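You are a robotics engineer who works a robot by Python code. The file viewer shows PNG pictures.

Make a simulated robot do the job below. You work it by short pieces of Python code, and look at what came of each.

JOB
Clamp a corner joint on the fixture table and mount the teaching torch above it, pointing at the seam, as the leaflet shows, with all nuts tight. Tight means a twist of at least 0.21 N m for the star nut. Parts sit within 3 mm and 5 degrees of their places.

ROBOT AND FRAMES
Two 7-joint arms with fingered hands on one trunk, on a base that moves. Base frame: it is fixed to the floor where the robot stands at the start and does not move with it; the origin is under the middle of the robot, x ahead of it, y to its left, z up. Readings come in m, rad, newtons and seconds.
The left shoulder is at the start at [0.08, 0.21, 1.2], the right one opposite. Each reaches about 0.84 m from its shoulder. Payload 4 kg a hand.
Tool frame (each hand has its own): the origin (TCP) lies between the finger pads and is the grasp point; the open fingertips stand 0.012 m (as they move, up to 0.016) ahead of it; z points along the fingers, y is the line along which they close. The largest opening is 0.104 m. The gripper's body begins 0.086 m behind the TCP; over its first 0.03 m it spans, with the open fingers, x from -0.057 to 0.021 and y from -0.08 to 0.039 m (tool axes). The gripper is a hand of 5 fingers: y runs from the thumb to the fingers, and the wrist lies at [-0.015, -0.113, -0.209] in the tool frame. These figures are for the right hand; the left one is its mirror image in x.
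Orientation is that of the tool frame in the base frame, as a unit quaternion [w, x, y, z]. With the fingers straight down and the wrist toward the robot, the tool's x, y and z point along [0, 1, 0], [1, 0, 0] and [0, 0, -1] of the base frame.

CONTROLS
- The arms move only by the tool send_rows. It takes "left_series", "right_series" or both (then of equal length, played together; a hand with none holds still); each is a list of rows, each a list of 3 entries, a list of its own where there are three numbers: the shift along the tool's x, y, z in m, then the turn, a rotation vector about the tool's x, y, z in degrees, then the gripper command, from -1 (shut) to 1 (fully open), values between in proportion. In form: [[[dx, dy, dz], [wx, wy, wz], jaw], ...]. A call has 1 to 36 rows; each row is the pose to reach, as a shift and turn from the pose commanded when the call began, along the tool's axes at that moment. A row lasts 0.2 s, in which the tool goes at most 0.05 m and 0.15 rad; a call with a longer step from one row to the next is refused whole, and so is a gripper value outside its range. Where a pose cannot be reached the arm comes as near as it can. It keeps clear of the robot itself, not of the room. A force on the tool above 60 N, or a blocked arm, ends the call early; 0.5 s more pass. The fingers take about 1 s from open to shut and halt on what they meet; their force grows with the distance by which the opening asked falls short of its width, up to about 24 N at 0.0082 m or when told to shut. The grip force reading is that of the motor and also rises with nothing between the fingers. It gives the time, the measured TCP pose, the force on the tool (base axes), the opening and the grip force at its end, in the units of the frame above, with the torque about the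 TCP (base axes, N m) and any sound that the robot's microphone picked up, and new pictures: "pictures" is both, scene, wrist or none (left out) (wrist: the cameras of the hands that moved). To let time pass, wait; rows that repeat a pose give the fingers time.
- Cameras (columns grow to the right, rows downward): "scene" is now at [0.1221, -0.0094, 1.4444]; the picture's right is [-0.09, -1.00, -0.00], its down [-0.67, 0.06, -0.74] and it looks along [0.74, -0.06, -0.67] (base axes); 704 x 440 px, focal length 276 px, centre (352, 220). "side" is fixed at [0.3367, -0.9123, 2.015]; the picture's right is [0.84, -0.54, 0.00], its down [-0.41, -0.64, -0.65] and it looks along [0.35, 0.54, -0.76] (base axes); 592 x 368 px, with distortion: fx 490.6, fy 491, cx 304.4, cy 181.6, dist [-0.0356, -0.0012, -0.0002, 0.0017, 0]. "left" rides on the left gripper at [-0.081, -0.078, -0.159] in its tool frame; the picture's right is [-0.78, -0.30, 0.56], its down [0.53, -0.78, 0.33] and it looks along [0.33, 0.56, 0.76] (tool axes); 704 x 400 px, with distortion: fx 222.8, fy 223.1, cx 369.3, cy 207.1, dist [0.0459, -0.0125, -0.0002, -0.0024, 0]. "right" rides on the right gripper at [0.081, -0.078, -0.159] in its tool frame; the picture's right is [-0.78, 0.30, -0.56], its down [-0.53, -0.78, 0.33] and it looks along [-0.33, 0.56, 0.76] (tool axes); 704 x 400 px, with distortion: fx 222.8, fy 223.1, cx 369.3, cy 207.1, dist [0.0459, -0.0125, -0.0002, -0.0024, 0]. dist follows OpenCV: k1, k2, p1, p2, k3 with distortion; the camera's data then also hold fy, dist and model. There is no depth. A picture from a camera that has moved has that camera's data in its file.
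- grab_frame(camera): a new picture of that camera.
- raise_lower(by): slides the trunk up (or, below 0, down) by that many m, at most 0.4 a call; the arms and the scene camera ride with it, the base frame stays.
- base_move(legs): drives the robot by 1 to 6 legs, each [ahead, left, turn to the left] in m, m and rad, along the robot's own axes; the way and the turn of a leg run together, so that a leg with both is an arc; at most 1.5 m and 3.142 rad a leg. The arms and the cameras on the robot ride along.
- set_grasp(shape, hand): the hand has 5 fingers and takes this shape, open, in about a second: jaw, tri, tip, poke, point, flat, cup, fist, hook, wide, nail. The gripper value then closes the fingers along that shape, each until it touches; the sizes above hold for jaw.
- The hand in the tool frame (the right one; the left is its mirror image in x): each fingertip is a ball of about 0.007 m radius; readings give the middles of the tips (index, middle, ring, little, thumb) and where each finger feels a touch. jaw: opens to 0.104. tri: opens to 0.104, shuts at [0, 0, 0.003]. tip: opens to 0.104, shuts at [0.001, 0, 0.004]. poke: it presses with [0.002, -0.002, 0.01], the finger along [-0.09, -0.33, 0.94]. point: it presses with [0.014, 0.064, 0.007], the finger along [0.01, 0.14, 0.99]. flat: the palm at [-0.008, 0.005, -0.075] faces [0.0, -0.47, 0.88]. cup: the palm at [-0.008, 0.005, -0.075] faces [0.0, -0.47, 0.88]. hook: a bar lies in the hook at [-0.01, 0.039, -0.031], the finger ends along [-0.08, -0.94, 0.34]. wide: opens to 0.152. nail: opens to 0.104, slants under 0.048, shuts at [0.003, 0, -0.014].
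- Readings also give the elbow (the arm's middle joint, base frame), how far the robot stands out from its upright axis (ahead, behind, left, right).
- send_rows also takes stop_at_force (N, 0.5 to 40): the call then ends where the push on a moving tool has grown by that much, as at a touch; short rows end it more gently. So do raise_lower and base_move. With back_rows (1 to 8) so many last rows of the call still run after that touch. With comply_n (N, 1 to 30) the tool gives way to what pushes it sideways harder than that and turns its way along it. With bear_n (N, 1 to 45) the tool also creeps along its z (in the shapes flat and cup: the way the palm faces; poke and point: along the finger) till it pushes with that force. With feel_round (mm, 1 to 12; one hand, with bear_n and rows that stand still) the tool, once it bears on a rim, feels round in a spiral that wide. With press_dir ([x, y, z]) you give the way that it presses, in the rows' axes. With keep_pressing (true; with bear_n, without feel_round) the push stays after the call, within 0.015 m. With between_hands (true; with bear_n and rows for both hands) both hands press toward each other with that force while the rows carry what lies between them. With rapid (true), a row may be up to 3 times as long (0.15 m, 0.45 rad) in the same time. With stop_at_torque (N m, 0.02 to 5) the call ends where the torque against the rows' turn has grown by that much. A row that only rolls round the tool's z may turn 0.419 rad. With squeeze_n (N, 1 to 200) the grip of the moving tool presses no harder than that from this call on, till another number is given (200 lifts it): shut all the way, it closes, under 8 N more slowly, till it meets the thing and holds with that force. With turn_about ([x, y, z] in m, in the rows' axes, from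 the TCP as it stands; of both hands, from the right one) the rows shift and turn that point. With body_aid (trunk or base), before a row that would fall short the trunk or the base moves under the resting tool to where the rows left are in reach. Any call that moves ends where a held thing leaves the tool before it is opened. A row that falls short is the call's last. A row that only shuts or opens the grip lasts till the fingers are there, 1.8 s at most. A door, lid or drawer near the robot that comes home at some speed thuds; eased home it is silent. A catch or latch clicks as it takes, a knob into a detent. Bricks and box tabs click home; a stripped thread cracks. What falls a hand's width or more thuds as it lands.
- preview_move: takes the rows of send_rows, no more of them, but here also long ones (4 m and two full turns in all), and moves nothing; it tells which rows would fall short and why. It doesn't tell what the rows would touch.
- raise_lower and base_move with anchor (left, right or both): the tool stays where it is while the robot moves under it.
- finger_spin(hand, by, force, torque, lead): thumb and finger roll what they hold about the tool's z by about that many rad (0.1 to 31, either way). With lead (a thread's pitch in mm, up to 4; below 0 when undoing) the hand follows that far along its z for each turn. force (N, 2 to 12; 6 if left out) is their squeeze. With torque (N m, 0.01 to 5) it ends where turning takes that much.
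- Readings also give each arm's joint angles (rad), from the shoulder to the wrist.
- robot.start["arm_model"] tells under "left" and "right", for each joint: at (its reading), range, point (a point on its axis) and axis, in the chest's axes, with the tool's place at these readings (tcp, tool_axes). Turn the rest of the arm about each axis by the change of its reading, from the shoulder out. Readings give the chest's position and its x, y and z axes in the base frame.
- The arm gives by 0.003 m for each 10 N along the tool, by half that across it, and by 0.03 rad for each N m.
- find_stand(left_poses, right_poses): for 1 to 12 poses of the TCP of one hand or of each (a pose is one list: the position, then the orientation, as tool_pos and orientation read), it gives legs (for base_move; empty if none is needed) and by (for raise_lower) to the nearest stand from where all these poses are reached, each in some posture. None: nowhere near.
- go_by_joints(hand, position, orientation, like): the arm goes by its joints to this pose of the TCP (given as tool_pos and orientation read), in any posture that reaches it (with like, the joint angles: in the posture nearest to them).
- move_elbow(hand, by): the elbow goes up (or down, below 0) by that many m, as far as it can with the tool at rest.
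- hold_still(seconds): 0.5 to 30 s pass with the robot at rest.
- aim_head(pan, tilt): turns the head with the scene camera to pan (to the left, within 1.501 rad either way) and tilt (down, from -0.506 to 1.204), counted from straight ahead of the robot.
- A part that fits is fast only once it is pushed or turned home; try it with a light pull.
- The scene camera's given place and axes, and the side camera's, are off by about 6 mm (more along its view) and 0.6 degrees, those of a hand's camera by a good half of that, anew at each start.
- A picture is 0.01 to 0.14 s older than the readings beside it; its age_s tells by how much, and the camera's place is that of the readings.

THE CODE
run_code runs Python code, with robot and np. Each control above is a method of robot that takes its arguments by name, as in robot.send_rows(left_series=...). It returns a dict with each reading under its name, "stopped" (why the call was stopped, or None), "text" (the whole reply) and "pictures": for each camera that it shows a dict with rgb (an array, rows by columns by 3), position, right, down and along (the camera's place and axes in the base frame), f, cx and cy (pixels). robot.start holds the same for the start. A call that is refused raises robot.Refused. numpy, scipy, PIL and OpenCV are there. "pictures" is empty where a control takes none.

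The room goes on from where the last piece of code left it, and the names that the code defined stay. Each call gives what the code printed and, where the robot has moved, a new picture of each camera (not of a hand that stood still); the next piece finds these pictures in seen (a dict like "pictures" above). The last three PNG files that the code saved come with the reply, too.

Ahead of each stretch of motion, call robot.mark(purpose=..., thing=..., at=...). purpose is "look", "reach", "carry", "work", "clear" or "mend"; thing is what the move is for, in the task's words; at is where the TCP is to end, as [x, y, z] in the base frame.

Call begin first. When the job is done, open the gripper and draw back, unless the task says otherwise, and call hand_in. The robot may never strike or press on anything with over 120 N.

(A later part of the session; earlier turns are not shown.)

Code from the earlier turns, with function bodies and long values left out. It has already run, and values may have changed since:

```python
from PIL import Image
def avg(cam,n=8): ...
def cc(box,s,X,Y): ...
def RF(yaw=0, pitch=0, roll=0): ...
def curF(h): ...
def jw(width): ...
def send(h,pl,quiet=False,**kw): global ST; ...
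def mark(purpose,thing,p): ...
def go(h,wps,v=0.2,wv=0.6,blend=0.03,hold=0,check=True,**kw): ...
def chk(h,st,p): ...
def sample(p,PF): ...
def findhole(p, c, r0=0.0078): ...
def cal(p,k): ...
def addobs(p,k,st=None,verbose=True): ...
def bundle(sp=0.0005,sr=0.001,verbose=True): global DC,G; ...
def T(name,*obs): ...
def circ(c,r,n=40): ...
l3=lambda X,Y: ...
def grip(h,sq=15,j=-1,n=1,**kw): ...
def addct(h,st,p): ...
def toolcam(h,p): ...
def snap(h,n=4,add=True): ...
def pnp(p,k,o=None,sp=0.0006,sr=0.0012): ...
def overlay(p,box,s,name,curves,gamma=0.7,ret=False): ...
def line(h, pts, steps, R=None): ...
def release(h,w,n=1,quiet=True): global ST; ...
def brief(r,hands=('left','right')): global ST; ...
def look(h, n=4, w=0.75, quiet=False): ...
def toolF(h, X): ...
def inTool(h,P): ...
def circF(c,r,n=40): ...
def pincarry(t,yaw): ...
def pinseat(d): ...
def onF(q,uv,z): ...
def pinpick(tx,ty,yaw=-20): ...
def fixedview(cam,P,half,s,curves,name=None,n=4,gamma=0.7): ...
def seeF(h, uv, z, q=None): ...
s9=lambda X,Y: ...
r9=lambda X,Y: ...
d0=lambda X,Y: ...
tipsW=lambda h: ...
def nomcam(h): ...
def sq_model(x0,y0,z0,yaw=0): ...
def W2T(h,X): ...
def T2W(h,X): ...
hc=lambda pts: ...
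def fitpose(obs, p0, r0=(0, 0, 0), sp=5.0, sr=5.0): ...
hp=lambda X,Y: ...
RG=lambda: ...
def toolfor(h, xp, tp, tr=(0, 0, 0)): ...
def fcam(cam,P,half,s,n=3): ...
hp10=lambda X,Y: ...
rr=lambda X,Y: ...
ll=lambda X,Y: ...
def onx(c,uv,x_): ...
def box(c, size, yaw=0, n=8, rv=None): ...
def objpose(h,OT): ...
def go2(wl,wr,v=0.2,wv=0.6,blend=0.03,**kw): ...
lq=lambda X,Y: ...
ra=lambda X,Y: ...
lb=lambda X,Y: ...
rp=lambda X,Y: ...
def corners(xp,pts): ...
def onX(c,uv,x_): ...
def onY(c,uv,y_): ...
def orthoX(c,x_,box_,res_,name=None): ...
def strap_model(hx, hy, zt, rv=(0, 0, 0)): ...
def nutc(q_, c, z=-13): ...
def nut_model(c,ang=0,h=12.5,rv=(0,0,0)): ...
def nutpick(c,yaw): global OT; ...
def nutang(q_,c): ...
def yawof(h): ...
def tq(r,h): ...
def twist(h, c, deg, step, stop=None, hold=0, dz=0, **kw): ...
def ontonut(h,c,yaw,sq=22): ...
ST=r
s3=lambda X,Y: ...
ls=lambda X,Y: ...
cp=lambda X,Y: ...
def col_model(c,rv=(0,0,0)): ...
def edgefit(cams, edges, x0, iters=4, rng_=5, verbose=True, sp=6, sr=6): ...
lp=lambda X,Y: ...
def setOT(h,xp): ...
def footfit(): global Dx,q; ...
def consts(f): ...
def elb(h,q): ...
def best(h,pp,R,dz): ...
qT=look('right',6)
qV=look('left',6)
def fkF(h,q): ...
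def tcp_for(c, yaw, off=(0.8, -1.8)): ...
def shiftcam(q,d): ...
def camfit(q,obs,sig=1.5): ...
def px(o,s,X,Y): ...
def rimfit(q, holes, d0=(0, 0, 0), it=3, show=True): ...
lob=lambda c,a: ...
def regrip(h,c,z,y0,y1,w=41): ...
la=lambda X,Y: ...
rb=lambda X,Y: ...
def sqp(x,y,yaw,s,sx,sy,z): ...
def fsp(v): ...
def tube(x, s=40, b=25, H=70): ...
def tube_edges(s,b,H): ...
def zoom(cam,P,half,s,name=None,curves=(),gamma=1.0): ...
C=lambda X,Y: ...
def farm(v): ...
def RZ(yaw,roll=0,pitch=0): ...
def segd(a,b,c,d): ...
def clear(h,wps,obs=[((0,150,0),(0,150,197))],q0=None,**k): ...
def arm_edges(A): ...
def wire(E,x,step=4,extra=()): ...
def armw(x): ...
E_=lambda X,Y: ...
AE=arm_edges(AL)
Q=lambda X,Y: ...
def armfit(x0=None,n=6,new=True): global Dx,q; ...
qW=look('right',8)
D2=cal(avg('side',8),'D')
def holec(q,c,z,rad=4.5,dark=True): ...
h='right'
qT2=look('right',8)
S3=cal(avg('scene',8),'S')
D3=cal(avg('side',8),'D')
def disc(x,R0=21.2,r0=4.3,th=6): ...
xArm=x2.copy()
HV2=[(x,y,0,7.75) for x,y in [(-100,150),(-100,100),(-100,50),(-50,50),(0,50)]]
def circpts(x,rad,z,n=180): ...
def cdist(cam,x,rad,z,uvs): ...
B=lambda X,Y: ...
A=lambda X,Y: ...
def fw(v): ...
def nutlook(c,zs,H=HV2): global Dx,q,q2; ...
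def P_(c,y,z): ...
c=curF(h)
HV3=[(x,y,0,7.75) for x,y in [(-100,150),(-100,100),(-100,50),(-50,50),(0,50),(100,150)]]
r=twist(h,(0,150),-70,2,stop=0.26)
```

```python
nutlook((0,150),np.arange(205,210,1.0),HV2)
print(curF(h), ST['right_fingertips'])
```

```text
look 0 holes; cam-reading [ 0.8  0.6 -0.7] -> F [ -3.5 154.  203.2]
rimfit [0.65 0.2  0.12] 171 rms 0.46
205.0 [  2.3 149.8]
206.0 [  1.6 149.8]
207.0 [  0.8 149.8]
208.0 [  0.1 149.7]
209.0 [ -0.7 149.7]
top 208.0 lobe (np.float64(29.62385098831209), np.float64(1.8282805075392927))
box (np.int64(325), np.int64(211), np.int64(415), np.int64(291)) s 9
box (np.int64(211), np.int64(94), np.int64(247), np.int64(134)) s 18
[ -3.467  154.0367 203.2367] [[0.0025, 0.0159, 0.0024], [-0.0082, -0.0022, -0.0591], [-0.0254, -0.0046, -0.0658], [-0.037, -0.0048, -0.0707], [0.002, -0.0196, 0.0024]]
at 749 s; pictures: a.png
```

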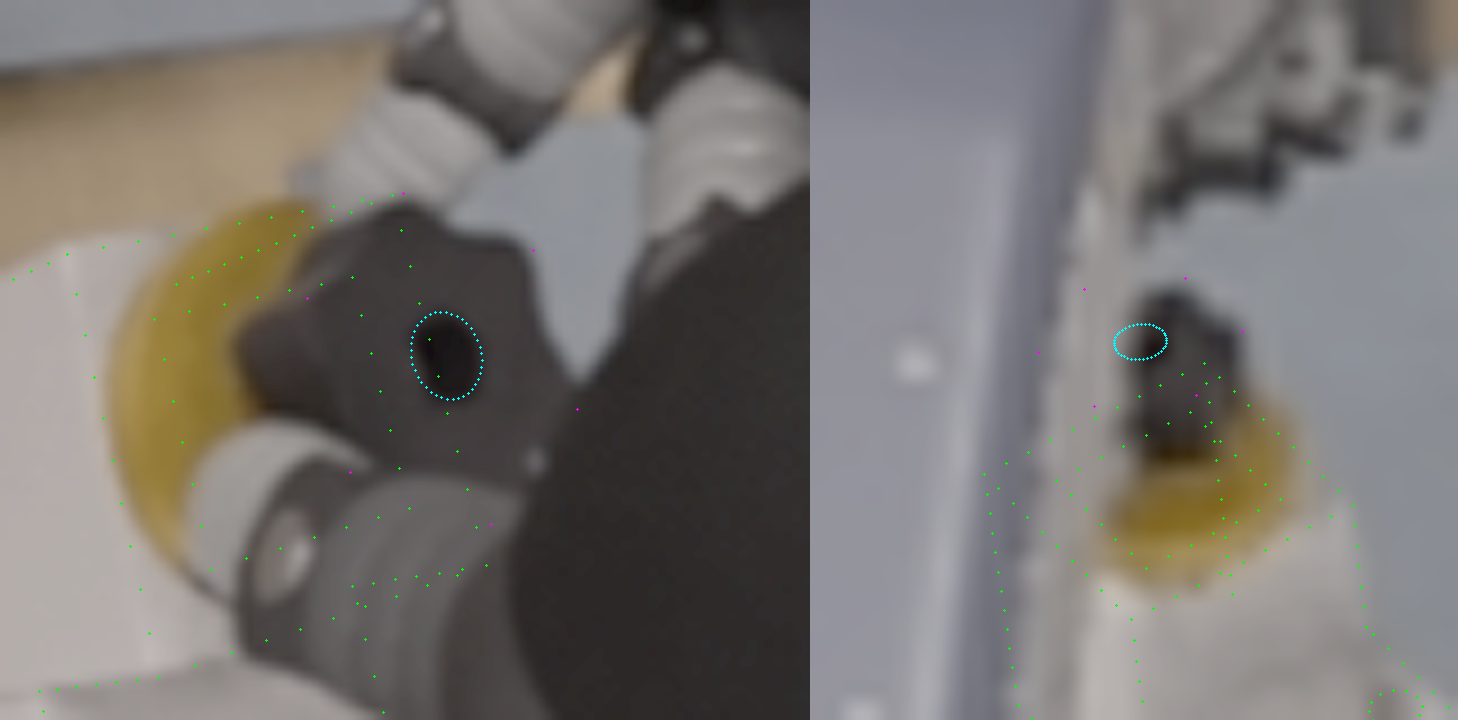

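```python
release(h,44)
go(h,[(P_((0,150),60,205.3),RF(60),jw(42))],v=0.02,wv=0.3,hold=1)
q=look('right',5); q2,d=rimfit(q,HV2)
cn=nutc(q2,(0,150),208); a0=nutang(q2,(cn[0],cn[1],208)); print(cn,a0,curF(h)+d)
zoom(q2,(0,150,202),(45,40),9,'a.png',[circF((0,150,208),4),lob((0,150,208),a0[0]),np.array(tipsW(h))],gamma=.6)
```

```text
t 752.3
  R F [ -0.3 148.9 205. ] ypr [60.2 -0.   0.2] f [0.4, -0.7, 0.4] tq [0.01, -0.02, -0.02] w 42.3 gf 0.1
  look 0 holes; cam-reading [-0.1  1.5  1.1] -> F [ -0.2 149.6 205.5]
rimfit [ 0.87  0.43 -0.68] 167 rms 0.42
[  0.4608 150.0255] (np.float64(-26.0452564646159), np.float64(2.208903715907695)) [  0.6225 150.0797 204.83  ]
box (np.int64(319), np.int64(208), np.int64(409), np.int64(288)) s 9
at 752 s; pictures: scene, right, side, a.png
```

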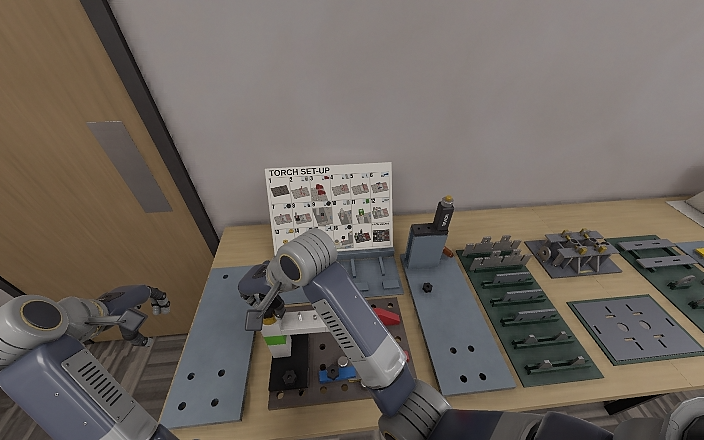

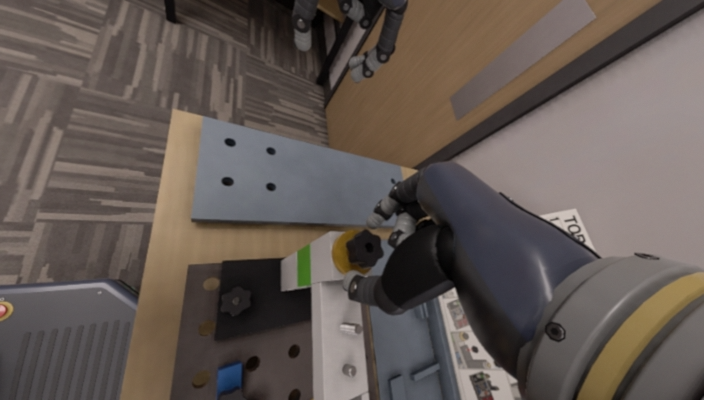

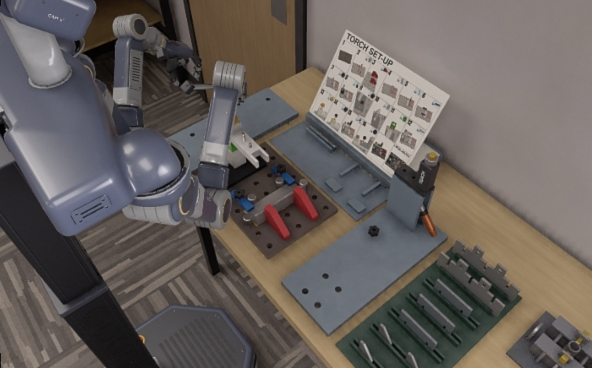

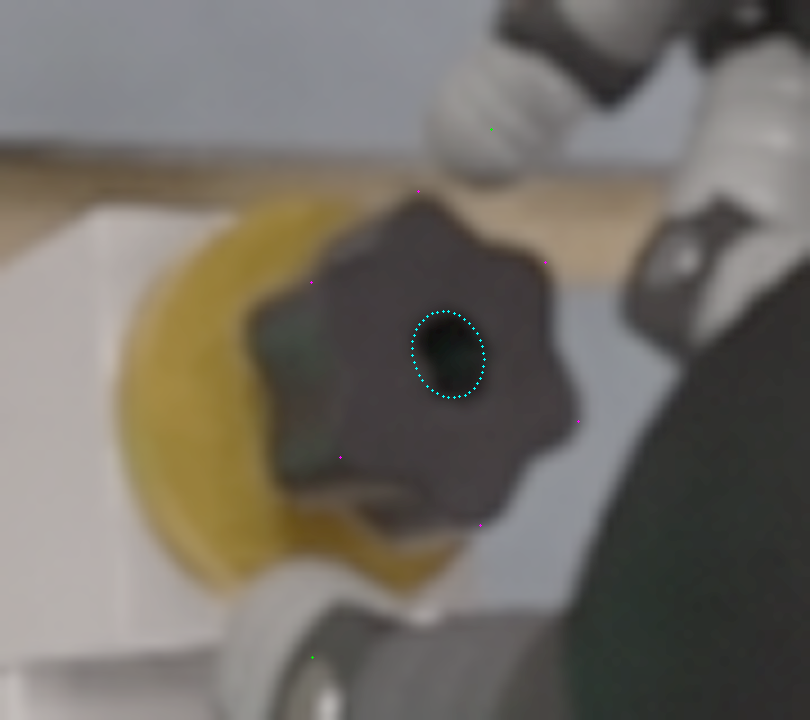

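```python
grip(h,22,n=3)
r=twist(h,(0,150),-24,1.0,stop=0.27)
print(r['right_wrist_torque'],yawof(h),r['right_fingertips'])
r=robot.hold_still(seconds=0.5); print(r['right_wrist_torque'],r['right_force'])
```

```text
t 754.4
  R F [  0.  151.1 205.6] ypr [60.   0.1  0.2] f [1.0, 2.0, 0.8] tq [0.08, 0.0, -0.03] w 24.9 gf 22.3
  > right_touch: [[0.0003, 0.0151, 0.0042], -, -, -, [-0.0009, -0.0166, 0.003]]
  tips [[0.4, 19.8, 4.2], [-8.7, -3.0, -56.7], [0.8, -21.2, 3.1]]
t 758.6 STOP: stopped in row 11 (right hand): the torque grew by the amount asked; the commanded pose is now the measured on
  R F [ -2.2 153.3 204.9] ypr [52.1 -0.1  0.2] f [-2.8, 5.2, 0.4] tq [0.06, 0.03, 0.25] w 21.3 gf 21.2
  > right_touch: [[-0.0023, 0.014, 0.004], -, -, -, [0.0022, -0.0146, 0.0027]]
[0.06, 0.03, 0.25] 52.12685268520292 [[0.0004, 0.0167, 0.0035], [-0.0095, -0.0013, -0.0586], [-0.0255, -0.0056, -0.0656], [-0.0369, -0.0064, -0.0699], [0.003, -0.0191, 0.0013]]
[0.05, -0.04, 0.19] [-2.2, 3.8, 0.3]
at 759 s; pictures: scene, right, side
```

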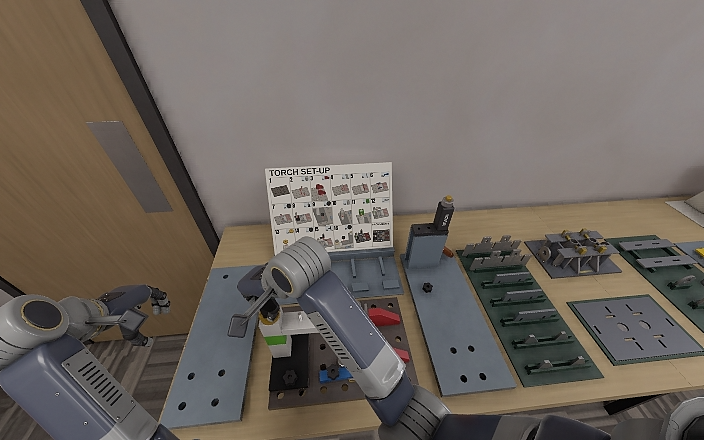

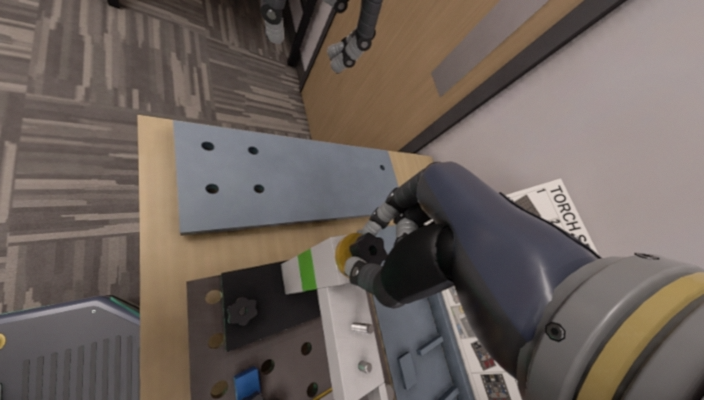

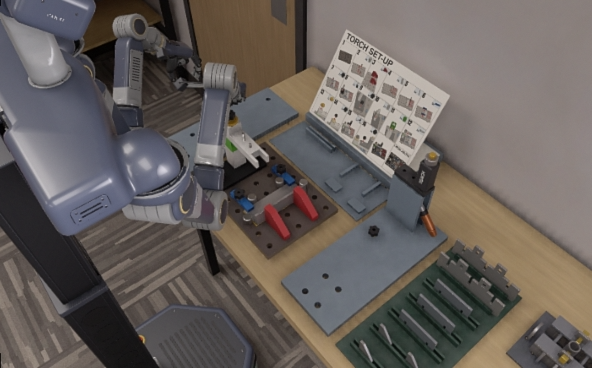

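```python
mark('clear','star nut on the column top',(60,-100,280))
release(h,46)
r=go(h,[((-1,150,245),RF(50),jw(46)),((20,40,275),RF(35),jw(60)),((90,-200,260),RF(10),jw(70))],v=0.2,blend=0.03)
qP=look('right',8); Dx=cal(avg('side',8),'D'); Sx=cal(avg('scene',8),'S')
xArm2=edgefit([(Sx,1,[8,10,11,12,13,20,21,16,9]),(Dx,1,[8,10,11,12,13,14,15,16,18])],AE,xArm,rng_=2,sp=2,sr=2)
a=zoom(Dx,(0,90,150),(40,40),9,None,[armw(xArm2)],gamma=.9); b=zoom(Sx,(0,90,150),(45,40),9,None,[armw(xArm2)],gamma=.9)
Image.fromarray(np.hstack([a,b])).save('b.png')
```

```text
t 763.8
  R F [  91.7 -199.5  258.2] ypr [10.1  0.4  0.2] f [-0.5, -0.1, 0.8] tq [0.02, -0.04, -0.03] w 67.7 gf 0.1
  look 5 holes; cam-reading [ 1.  -1.6 -0.1] -> F [  92.3 -200.7  258.1]
edgefit [ -0.06 148.86 127.45  -0.09  -1.2   -1.06] n 165 inl 0.99
box (np.int64(203), np.int64(99), np.int64(283), np.int64(179)) s 9
box (np.int64(253), np.int64(279), np.int64(343), np.int64(359)) s 9
at 764 s; pictures: scene, right, side, b.png
```

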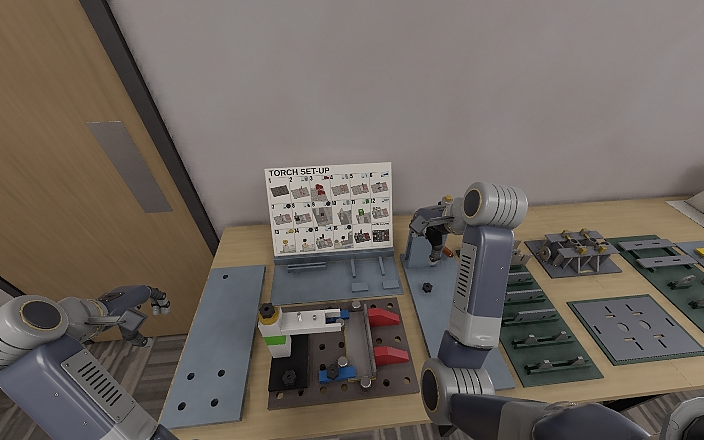

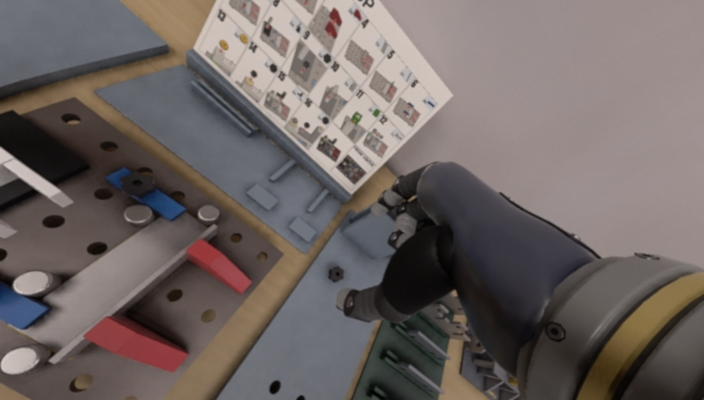

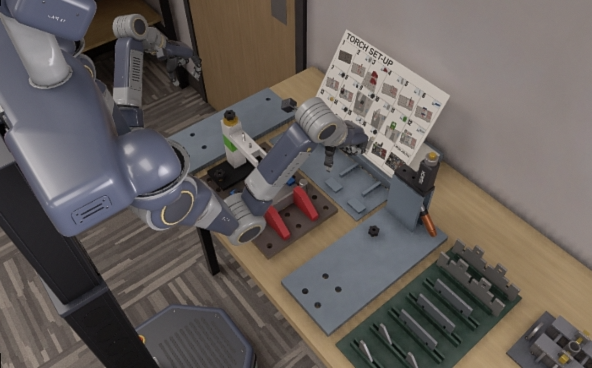

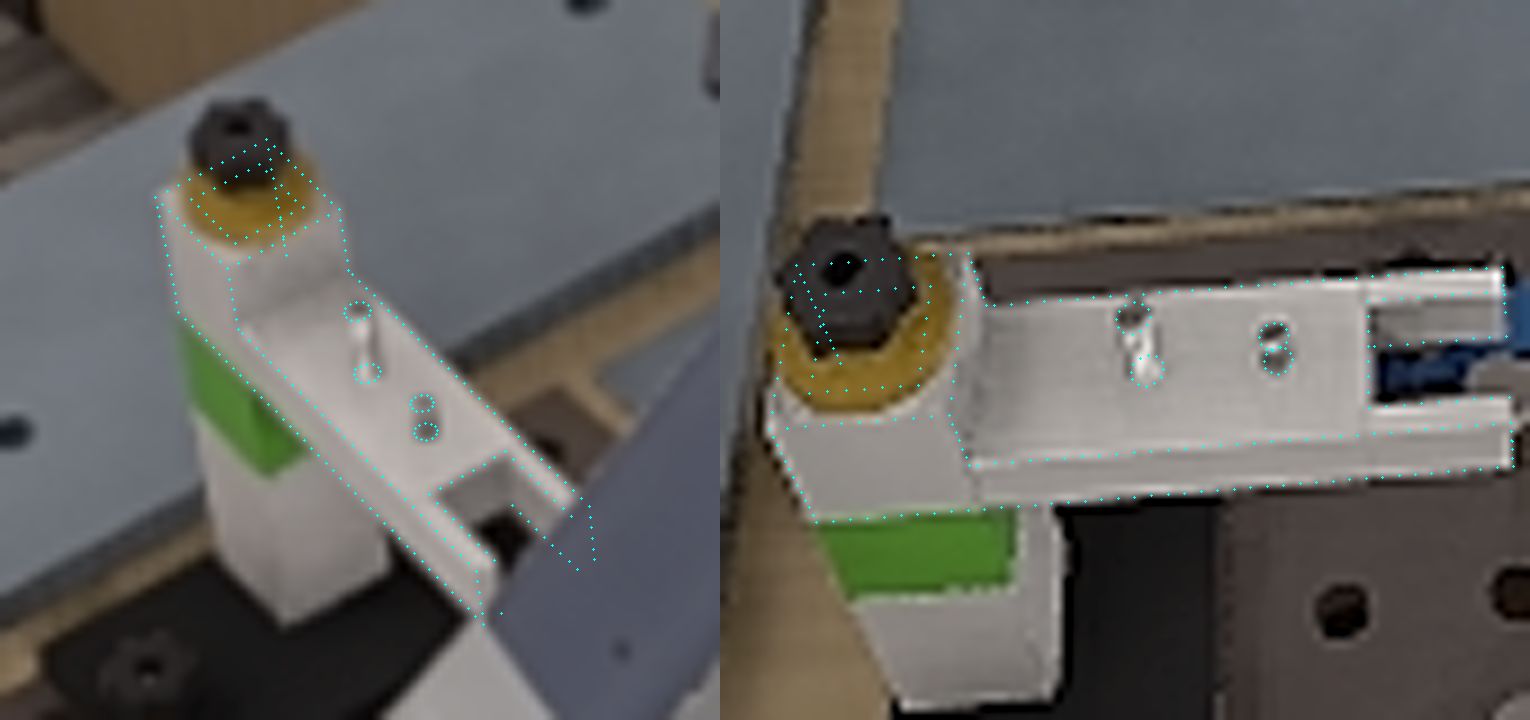

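```python
HP_=[(x,y,0,7.75) for x,y in [(100,150),(100,100),(50,50),(0,50),(0,0),(-50,50),(100,-100),(100,-150),(0,-100),(0,-150),(-100,-150)]]
overlay(qP,(0,90,290,400),3,'a.png',[np.vstack([circF(p[:3],7.75) for p in HP_]),armw(xArm2),armw(np.array([0,149.5,127.4,0,0,0]))],gamma=.8)
overlay(qP,(0,130,90,250),8,'b.png',[np.vstack([circF(p[:3],7.75) for p in HP_]),armw(xArm2),armw(np.array([0,149.5,127.4,0,0,0]))],gamma=.8)
qL=look('left',6)
overlay(qL,(520,0,704,260),4,'c.png',[armw(xArm2),armw(np.array([0,149.5,127.4,0,0,0]))],gamma=.8)
```

```text
look 2 holes; cam-reading [1.  0.  0.8] -> F [ -9.5 371.6 201.4]
at 764 s; pictures: a.png, b.png, c.png
```

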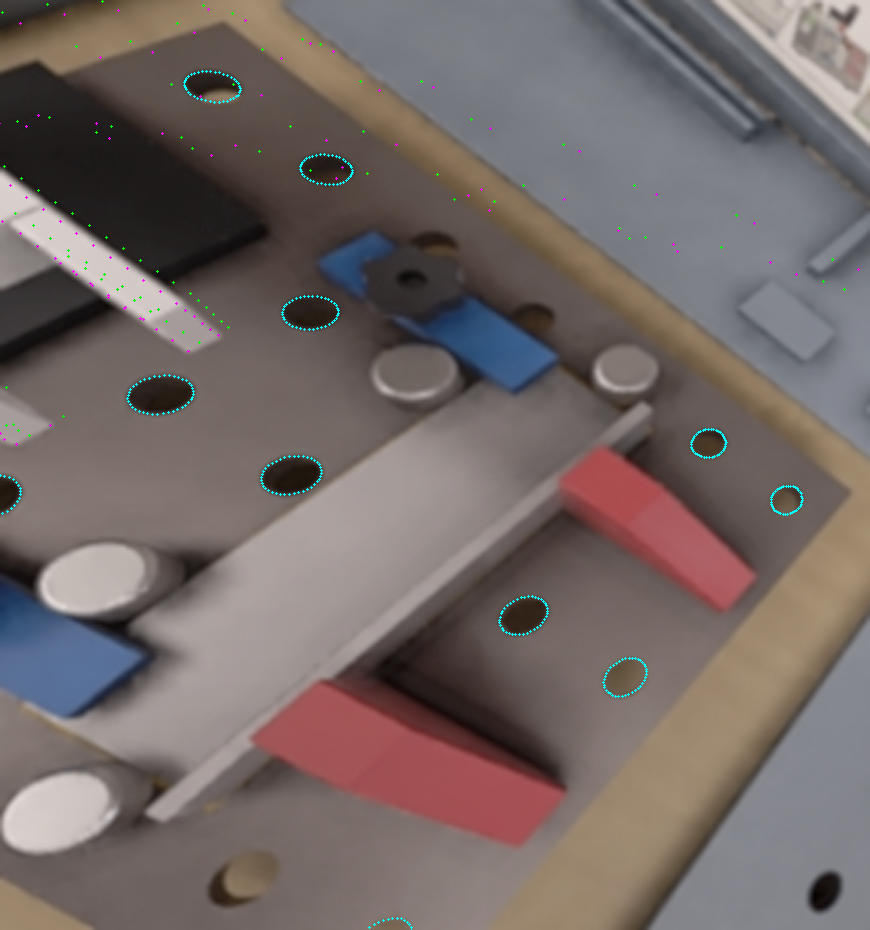

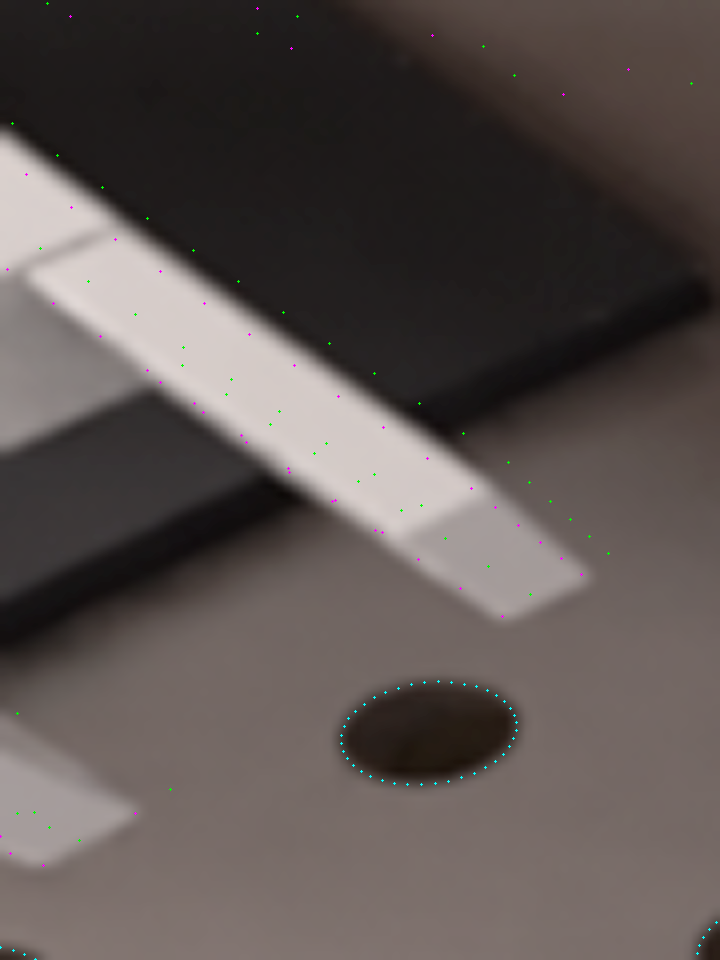

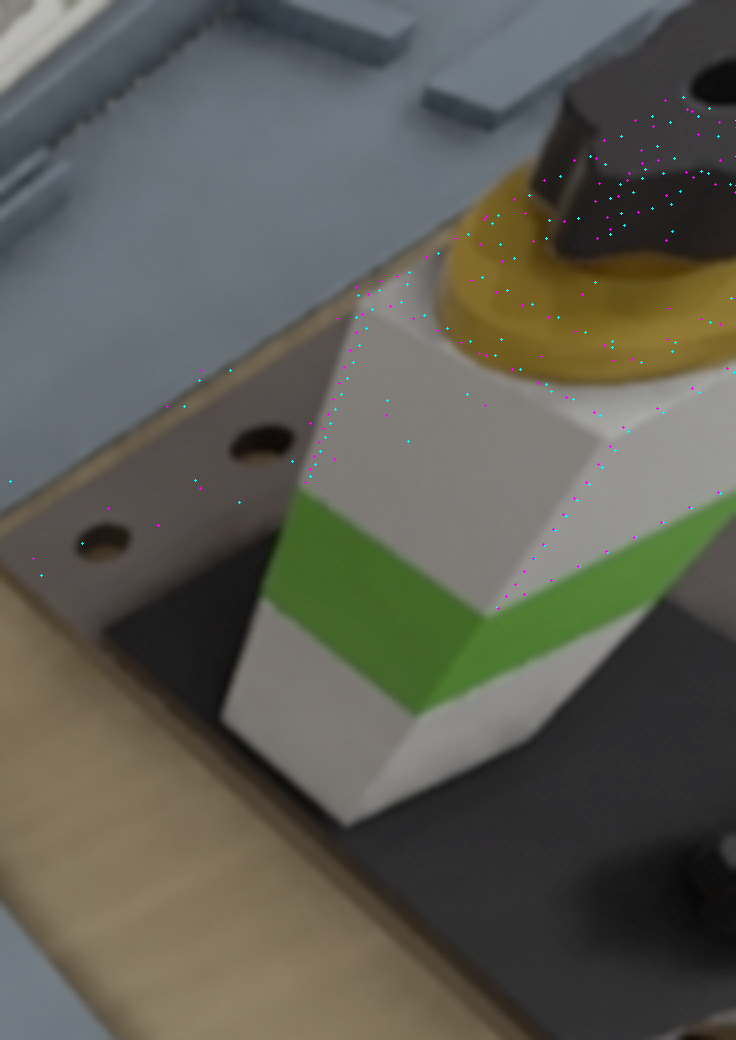

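```python
A=lambda X,Y:cc((260,0),4,X,Y); B=lambda X,Y:cc((293,41),6,X,Y); C=lambda X,Y:cc((381,135),9,X,Y)
for nm,ob in [('br top +x+y',[(qW,A(288,200)),(qT,B(428,187)),(D2,C(215,262))]),('br top -x+y',[(qW,A(237,316)),(qT,B(355,230)),(D2,C(125,325))]),('br bot -x+y',[(qW,A(215,365)),(qT,B(332,265))]),('br bot -x-y',[(qW,A(592,617)),(qT,B(585,577)),(D2,C(388,557))]),('br top -x-y',[(qW,A(630,590)),(D2,C(388,525))]),
  ('hole1',[(qW,A(331,307)),(qT,B(432,256)),(D2,C(210,320))]),('hole2',[(qW,A(452,397)),(qT,B(512,353)),(D2,C(291,381))]),
  ('h top -x+y',[(qW,A(868,140)),(qT,B(783,175)),(D2,C(357,248))]),('h top -x-y',[(qW,A(1000,268)),(qT,B(880,300)),(D2,C(455,312))]),
  ('cyl top',[(qT,B(935,140)),(D2,C(463,200))]),('cap top',[(qT,B(962,105)),(D2,C(465,178))]),('tip',[(qT,B(478,880)),(D2,C(475,908))]),('noz base',[(qT,B(467,720)),(D2,C(390,722))])]:
    T(nm,*ob)
zoom(qT2,(274,-320,170),(125,105),5,'a.png',[],gamma=.6)
zoom(S3,(274,-330,110),(45,55),9,'b.png',[],gamma=.7)
zoom(qV,(274,-330,80),(70,75),7,'c.png',[],gamma=.7)
```

```text
br top +x+y [ 292.4 -246.2  133.8]  res [ 0.1  1.2  0.  -0.1 -0.  -0.3]
br top -x+y [ 254.  -246.7  132.5]  res [ 0.9  0.5 -0.7 -0.2  0.2 -0.1]
br bot -x+y [ 256.3 -246.5  118.8]  res [ 0.7 -0.7 -0.4  0.2]
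br bot -x-y [ 256.1 -350.1  119.3]  res [-0.2 -0.6  0.4  0.1 -0.2  0.3]
br top -x-y [ 253.4 -349.   134.8]  res [ 0.2 -0.8 -0.1  0.3]
hole1 [ 274.1 -261.6  132.9]  res [ 0.1 -0.  -0.1 -0.   0.   0. ]
hole2 [ 274.9 -293.1  132.8]  res [ 0.1 -0.2 -0.1  0.   0.   0. ]
h top -x+y [ 257.6 -314.2  219.9]  res [ 0.9  0.3 -0.7 -0.5  0.3  0. ]
h top -x-y [ 259.2 -347.5  221.1]  res [-0.2  1.3 -0.1 -0.9  0.2  0.1]
cyl top [ 273.9 -331.7  242.2]  res [-0.  -0.4  0.1  0.1]
cap top [ 273.9 -330.4  249.7]  res [-0.  -0.5  0.1  0.2]
tip [ 271.  -405.1  -10.3]  res [ 0.  -0.1 -0.   0.1]
noz base [ 271.2 -358.8   37. ]  res [-0.  0.  0. -0.]
box (np.int64(309), np.int64(6), np.int64(559), np.int64(216)) s 5
box (np.int64(392), np.int64(177), np.int64(482), np.int64(287)) s 9
box (np.int64(528), 0, np.int64(668), np.int64(117)) s 7
at 764 s; pictures: a.png, b.png, c.png
```

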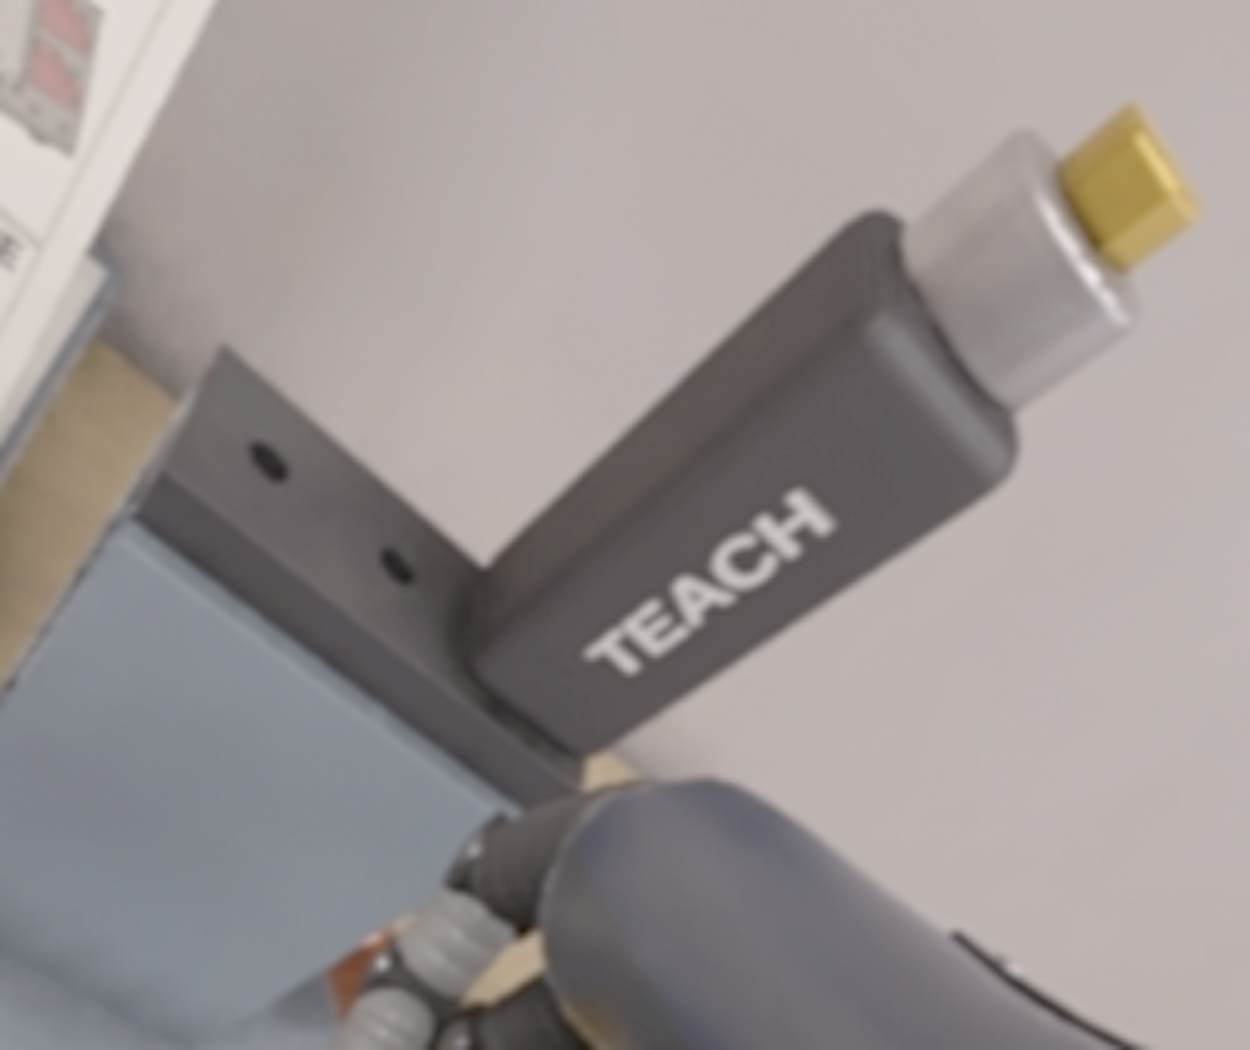

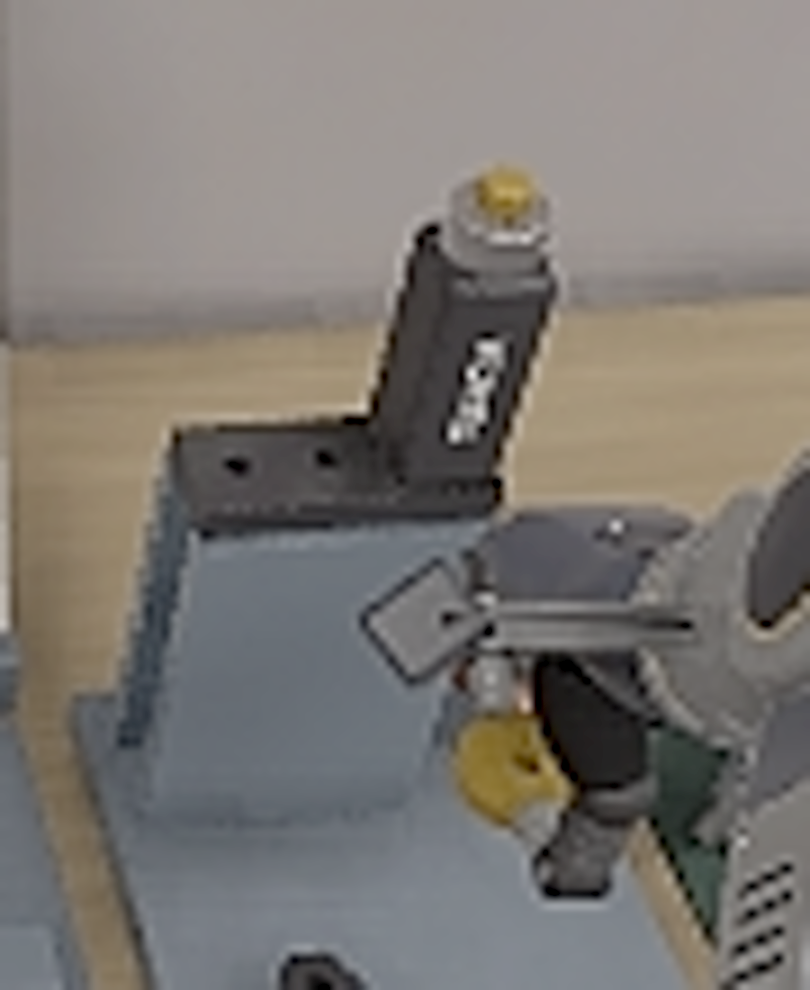

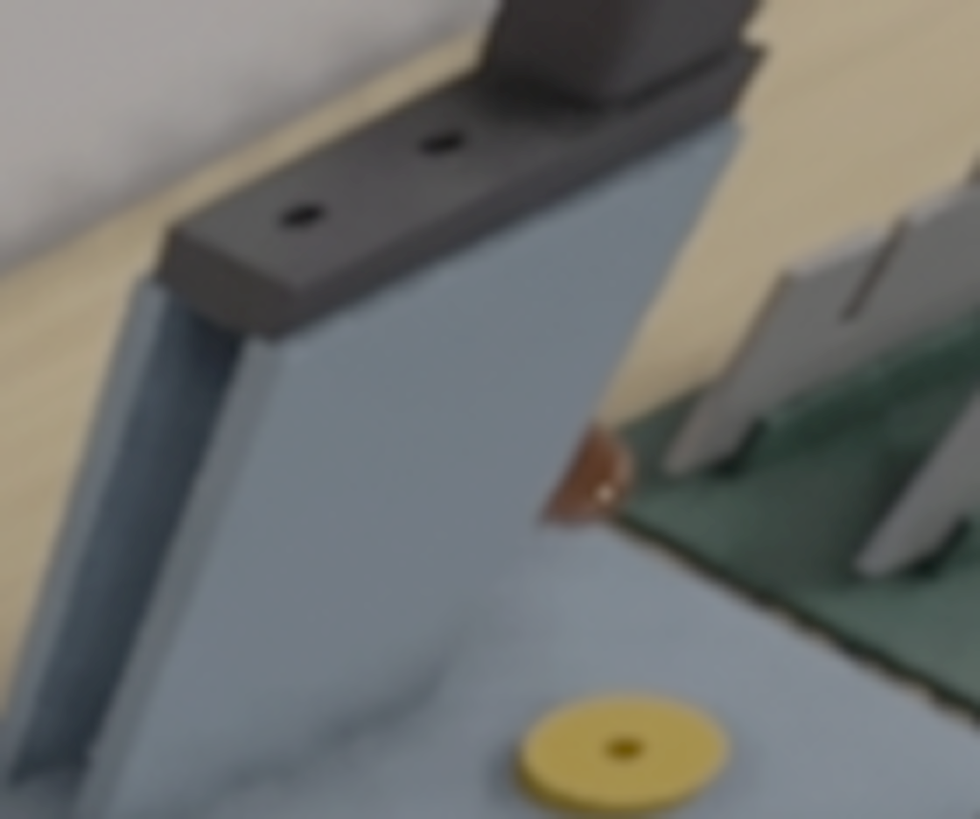

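```python
A=lambda X,Y:cc((0,90),3,X,Y)
TL=dict(w=18.5,y0=15,y1=-88,tb=13.6,h2=-32,hy=-69.3,hw=17,ht=102)
def torch_edges(t=TL):
    w=t['w']; y0=t['y0']; y1=t['y1']; tb=t['tb']; hy=t['hy']; k=t['hw']; ht=t['ht']
    return [((w,y0,tb),(w,-48,tb)),((-w,y0,tb),(w,y0,tb)),((-w,y0,tb),(-w,y1,tb)),((-w,y0,0),(-w,y1,0)),((-w,y0,0),(w,y0,0)),((-w,y0,0),(-w,y0,tb)),((w,y0,0),(w,y0,tb)),((-w,y1,0),(-w,y1,tb)),((-w,y1,0),(w,y1,0)),((w,y1,0),(w,y1,tb)),
            ((k,hy+k,tb),(k,hy+k,ht)),((-k,hy+k,tb),(-k,hy+k,ht)),((-k,hy-k,tb),(-k,hy-k,ht)),((k,hy-k,tb),(k,hy-k,ht)),((0,-97,-82),(0,-143,-130))]
TOE=torch_edges()
def torchw(x): return wire(TOE,x,extra=[(0,0,13.6,4.3),(0,-32,13.6,3.7),(0,-69.3,122,14),(0,-69.3,131,8)])
xT=np.array([274.3,-261.7,119.2,0,0,-0.3])
xT=edgefit([(qW,1,[0,1,3,5]),(qT2,1,[0,1,3,5]),(D2,1,[3,8,7,9]),(qV,1,[0,1,3,4,6])],TOE,xT,rng_=3,sp=1,sr=0.5)
a=zoom(qT2,(274,-320,170),(125,105),4,None,[torchw(xT)],gamma=.6); b=zoom(D2,(274,-330,110),(40,60),7,None,[torchw(xT)],gamma=.7)
Image.fromarray(np.hstack([a,b])).save('a.png')
up=[box((0,-66,5),(200,8,45),0)]
overlay(qP,(20,200,260,390),5,'b.png',[],gamma=.8)
for lean in (0,15,25):
    for pp in [(274,-331,204),(274,-385,215),(120,-340,300),(0,19,315),(0,19,236)]:
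        print(lean,pp,best('right',pp,RF(0,0,lean),0)[:2])
```

```text
edgefit [ 274.   -260.48  120.32   -0.07   -7.58   -0.41] n 131 inl 0.66
box (np.int64(309), np.int64(6), np.int64(559), np.int64(216)) s 4
box (np.int64(381), np.int64(130), np.int64(461), np.int64(250)) s 7
0 (274, -331, 204) [(np.float64(0.0), np.float64(-1.24), np.float64(0.83), [-107, -256, 309]), (np.float64(0.0), np.float64(-1.2), np.float64(0.83), [-84, -186, 342])]
0 (274, -385, 215) [(np.float64(0.0), np.float64(-1.23), np.float64(0.71), [-100, -283, 330]), (np.float64(0.0), np.float64(-1.2), np.float64(0.71), [-74, -222, 362])]
0 (120, -340, 300) [(np.float64(0.0), np.float64(-1.86), np.float64(1.61), [-142, -255, 268]), (np.float64(0.0), np.float64(-1.81), np.float64(1.61), [-106, -159, 311])]
0 (0, 19, 315) [(np.float64(0.0), np.float64(-2.01), np.float64(1.88), [-237, -44, 254]), (np.float64(0.0), np.float64(-1.93), np.float64(1.88), [-262, -18, 264])]
0 (0, 19, 236) [(np.float64(0.0), np.float64(-1.89), np.float64(1.89), [-238, -136, 210]), (np.float64(0.0), np.float64(-1.76), np.float64(1.89), [-296, -70, 218])]
15 (274, -331, 204) [(np.float64(0.0), np.float64(-1.27), np.float64(0.69), [-100, -272, 325]), (np.float64(0.0), np.float64(-1.27), np.float64(0.69), [-73, -215, 362])]
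15 (274, -385, 215) [(np.float64(0.0), np.float64(-1.25), np.float64(0.51), [-94, -305, 355]), (np.float64(0.0), np.float64(-1.24), np.float64(0.51), [-69, -261, 387])]
15 (120, -340, 300) [(np.float64(0.0), np.float64(-1.9), np.float64(1.51), [-136, -265, 276]), (np.float64(0.0), np.float64(-1.91), np.float64(1.51), [-90, -178, 332])]
15 (0, 19, 315) [(np.float64(0.0), np.float64(-2.01), np.float64(2.01), [-146, -206, 258]), (np.float64(0.0), np.float64(-1.88), np.float64(2.01), [-270, -21, 258])]
15 (0, 19, 236) [(np.float64(0.0), np.float64(-1.75), np.float64(2.01), [-261, -159, 197]), (np.float64(0.0), np.float64(-1.68), np.float64(2.01), [-306, -90, 207])]
25 (274, -331, 204) [(np.float64(0.0), np.float64(-1.28), np.float64(0.56), [-97, -286, 337]), (np.float64(0.0), np.float64(-1.29), np.float64(0.56), [-70, -241, 375])]
25 (274, -385, 215) [(np.float64(0.0), np.float64(-1.23), np.float64(0.3), [-92, -325, 379]), (np.float64(0.0), np.float64(-1.23), np.float64(0.3), [-73, -298, 405])]
25 (120, -340, 300) [(np.float64(0.0), np.float64(-1.92), np.float64(1.43), [-134, -271, 280]), (np.float64(0.0), np.float64(-1.96), np.float64(1.43), [-83, -191, 343])]
25 (0, 19, 315) [(np.float64(0.0), np.float64(-1.92), np.float64(2.08), [-220, -127, 221]), (np.float64(0.0), np.float64(-1.84), np.float64(2.08), [-278, -23, 254])]
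25 (0, 19, 236) [(np.float64(0.0), np.float64(-1.62), np.float64(2.06), [-282, -177, 189]), (np.float64(0.0), np.float64(-1.61), np.float64(2.06), [-313, -113, 197])]
at 764 s; pictures: a.png, b.png
```

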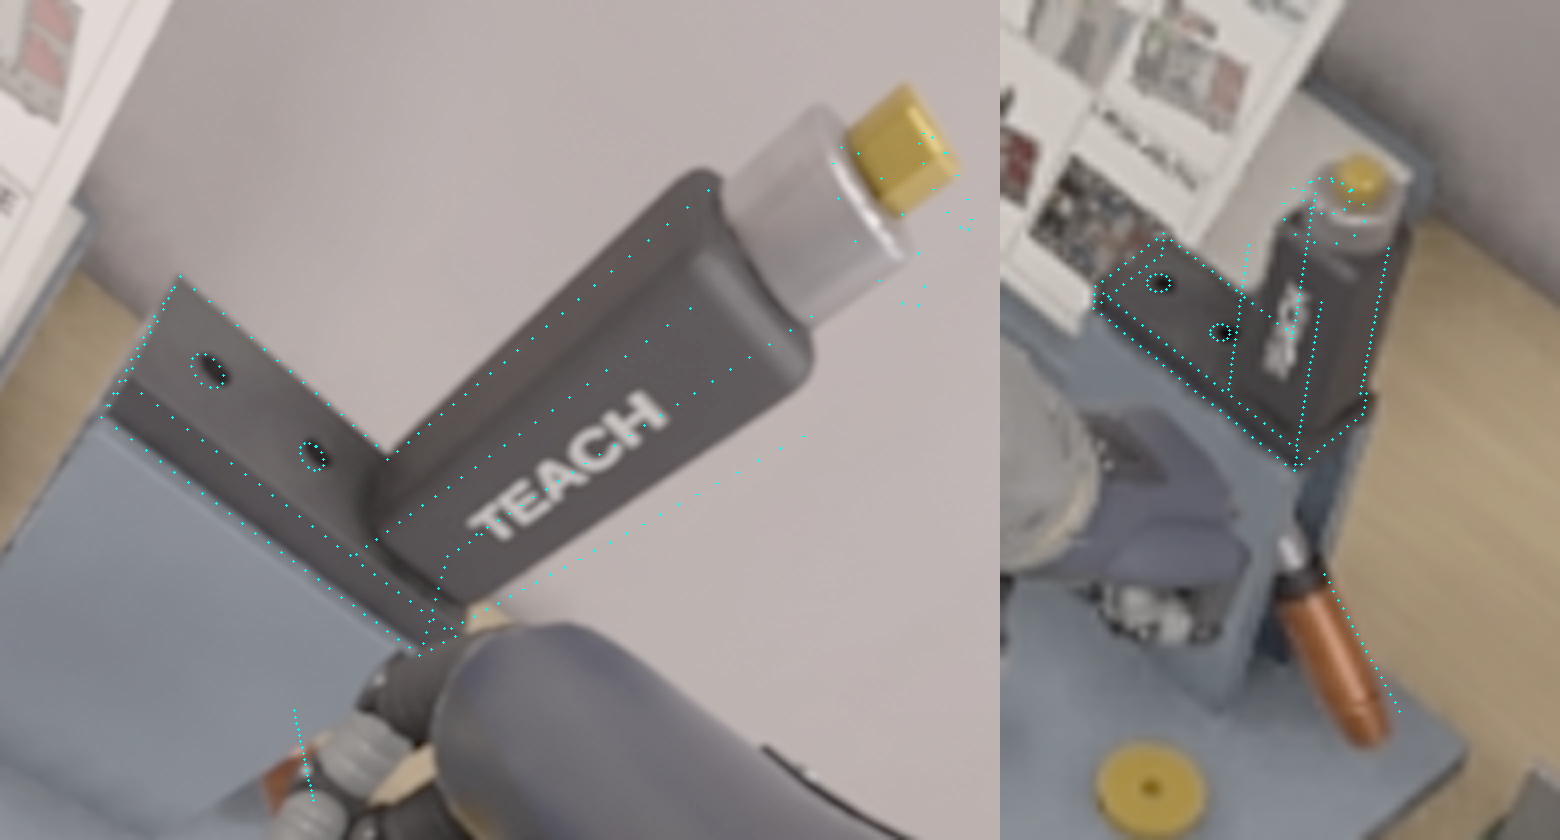

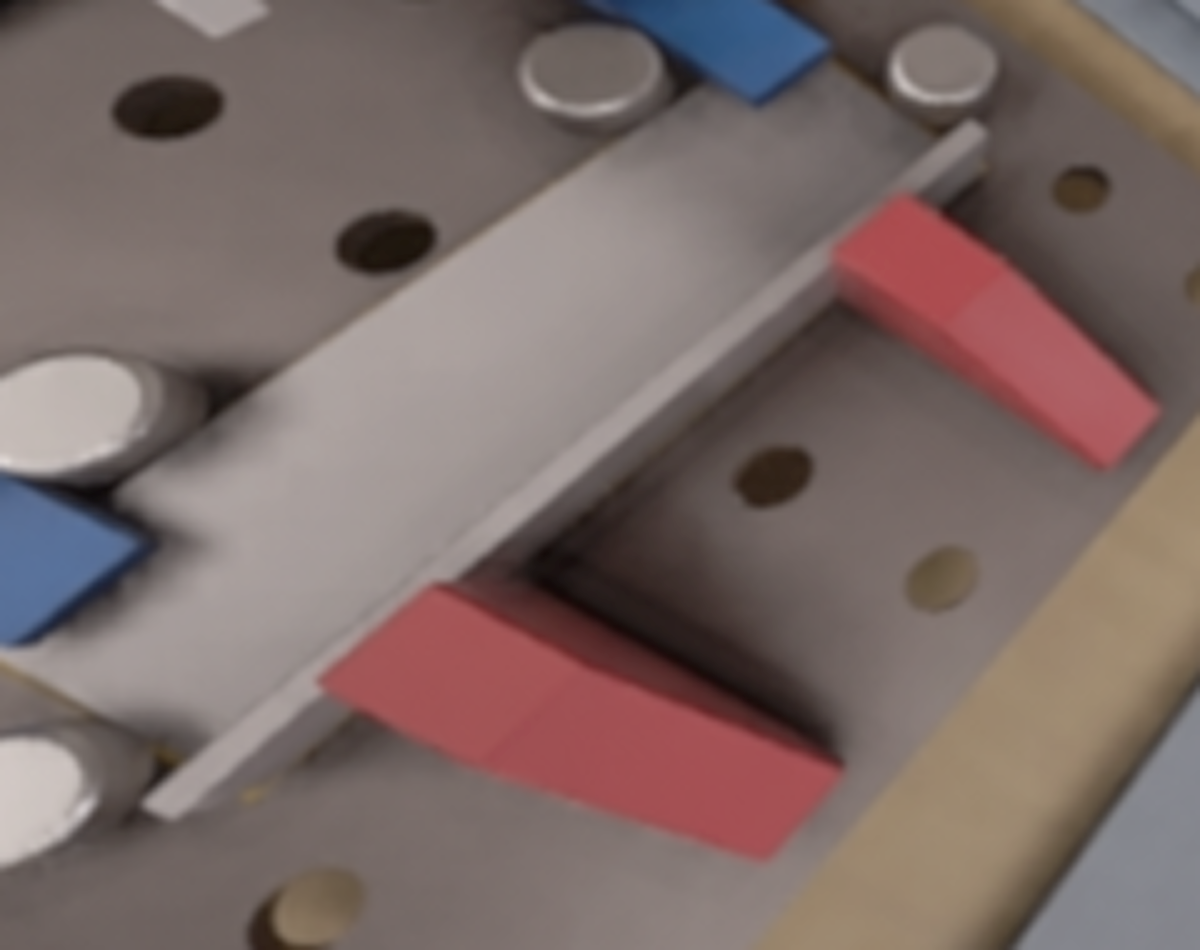

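```python
xT=np.array([274.3,-261.7,119.2,0,0,-0.3])
a=zoom(qT2,(274,-320,170),(125,105),4,None,[torchw(xT)],gamma=.6); b=zoom(D2,(274,-330,110),(40,60),7,None,[torchw(xT)],gamma=.7)
Image.fromarray(np.hstack([a,b])).save('a.png')
P5=lambda X,Y:cc((20,200),5,X,Y)
for z in (40,46,52):
    print(z,[np.round(np.array(onF(qP,[P5(*p)],z)).ravel()[:2],1) for p in [(143,803),(172,820),(968,120),(988,133)]])
zoom(S3,(0,-50,20),(45,55),9,'b.png',[box((0,-66,5),(166,6,45),0)],gamma=.8)
zoom(D3,(0,-50,20),(50,45),10,'c.png',[box((0,-66,5),(166,6,45),0)],gamma=.8)
```

```text
box (np.int64(309), np.int64(6), np.int64(559), np.int64(216)) s 4
box (np.int64(381), np.int64(130), np.int64(461), np.int64(250)) s 7
40 [array([-87.4, -69.6]), array([-87.6, -75.1]), array([ 87.7, -69.3]), array([ 88. , -75.3])]
46 [array([-86. , -70.7]), array([-86.2, -76.1]), array([ 86.3, -70.4]), array([ 86.6, -76.3])]
52 [array([-84.6, -71.8]), array([-84.8, -77.1]), array([ 84.9, -71.5]), array([ 85.1, -77.3])]
box (np.int64(315), np.int64(284), np.int64(405), np.int64(394)) s 9
box (np.int64(225), np.int64(154), np.int64(325), np.int64(244)) s 10
at 764 s; pictures: a.png, b.png, c.png
```

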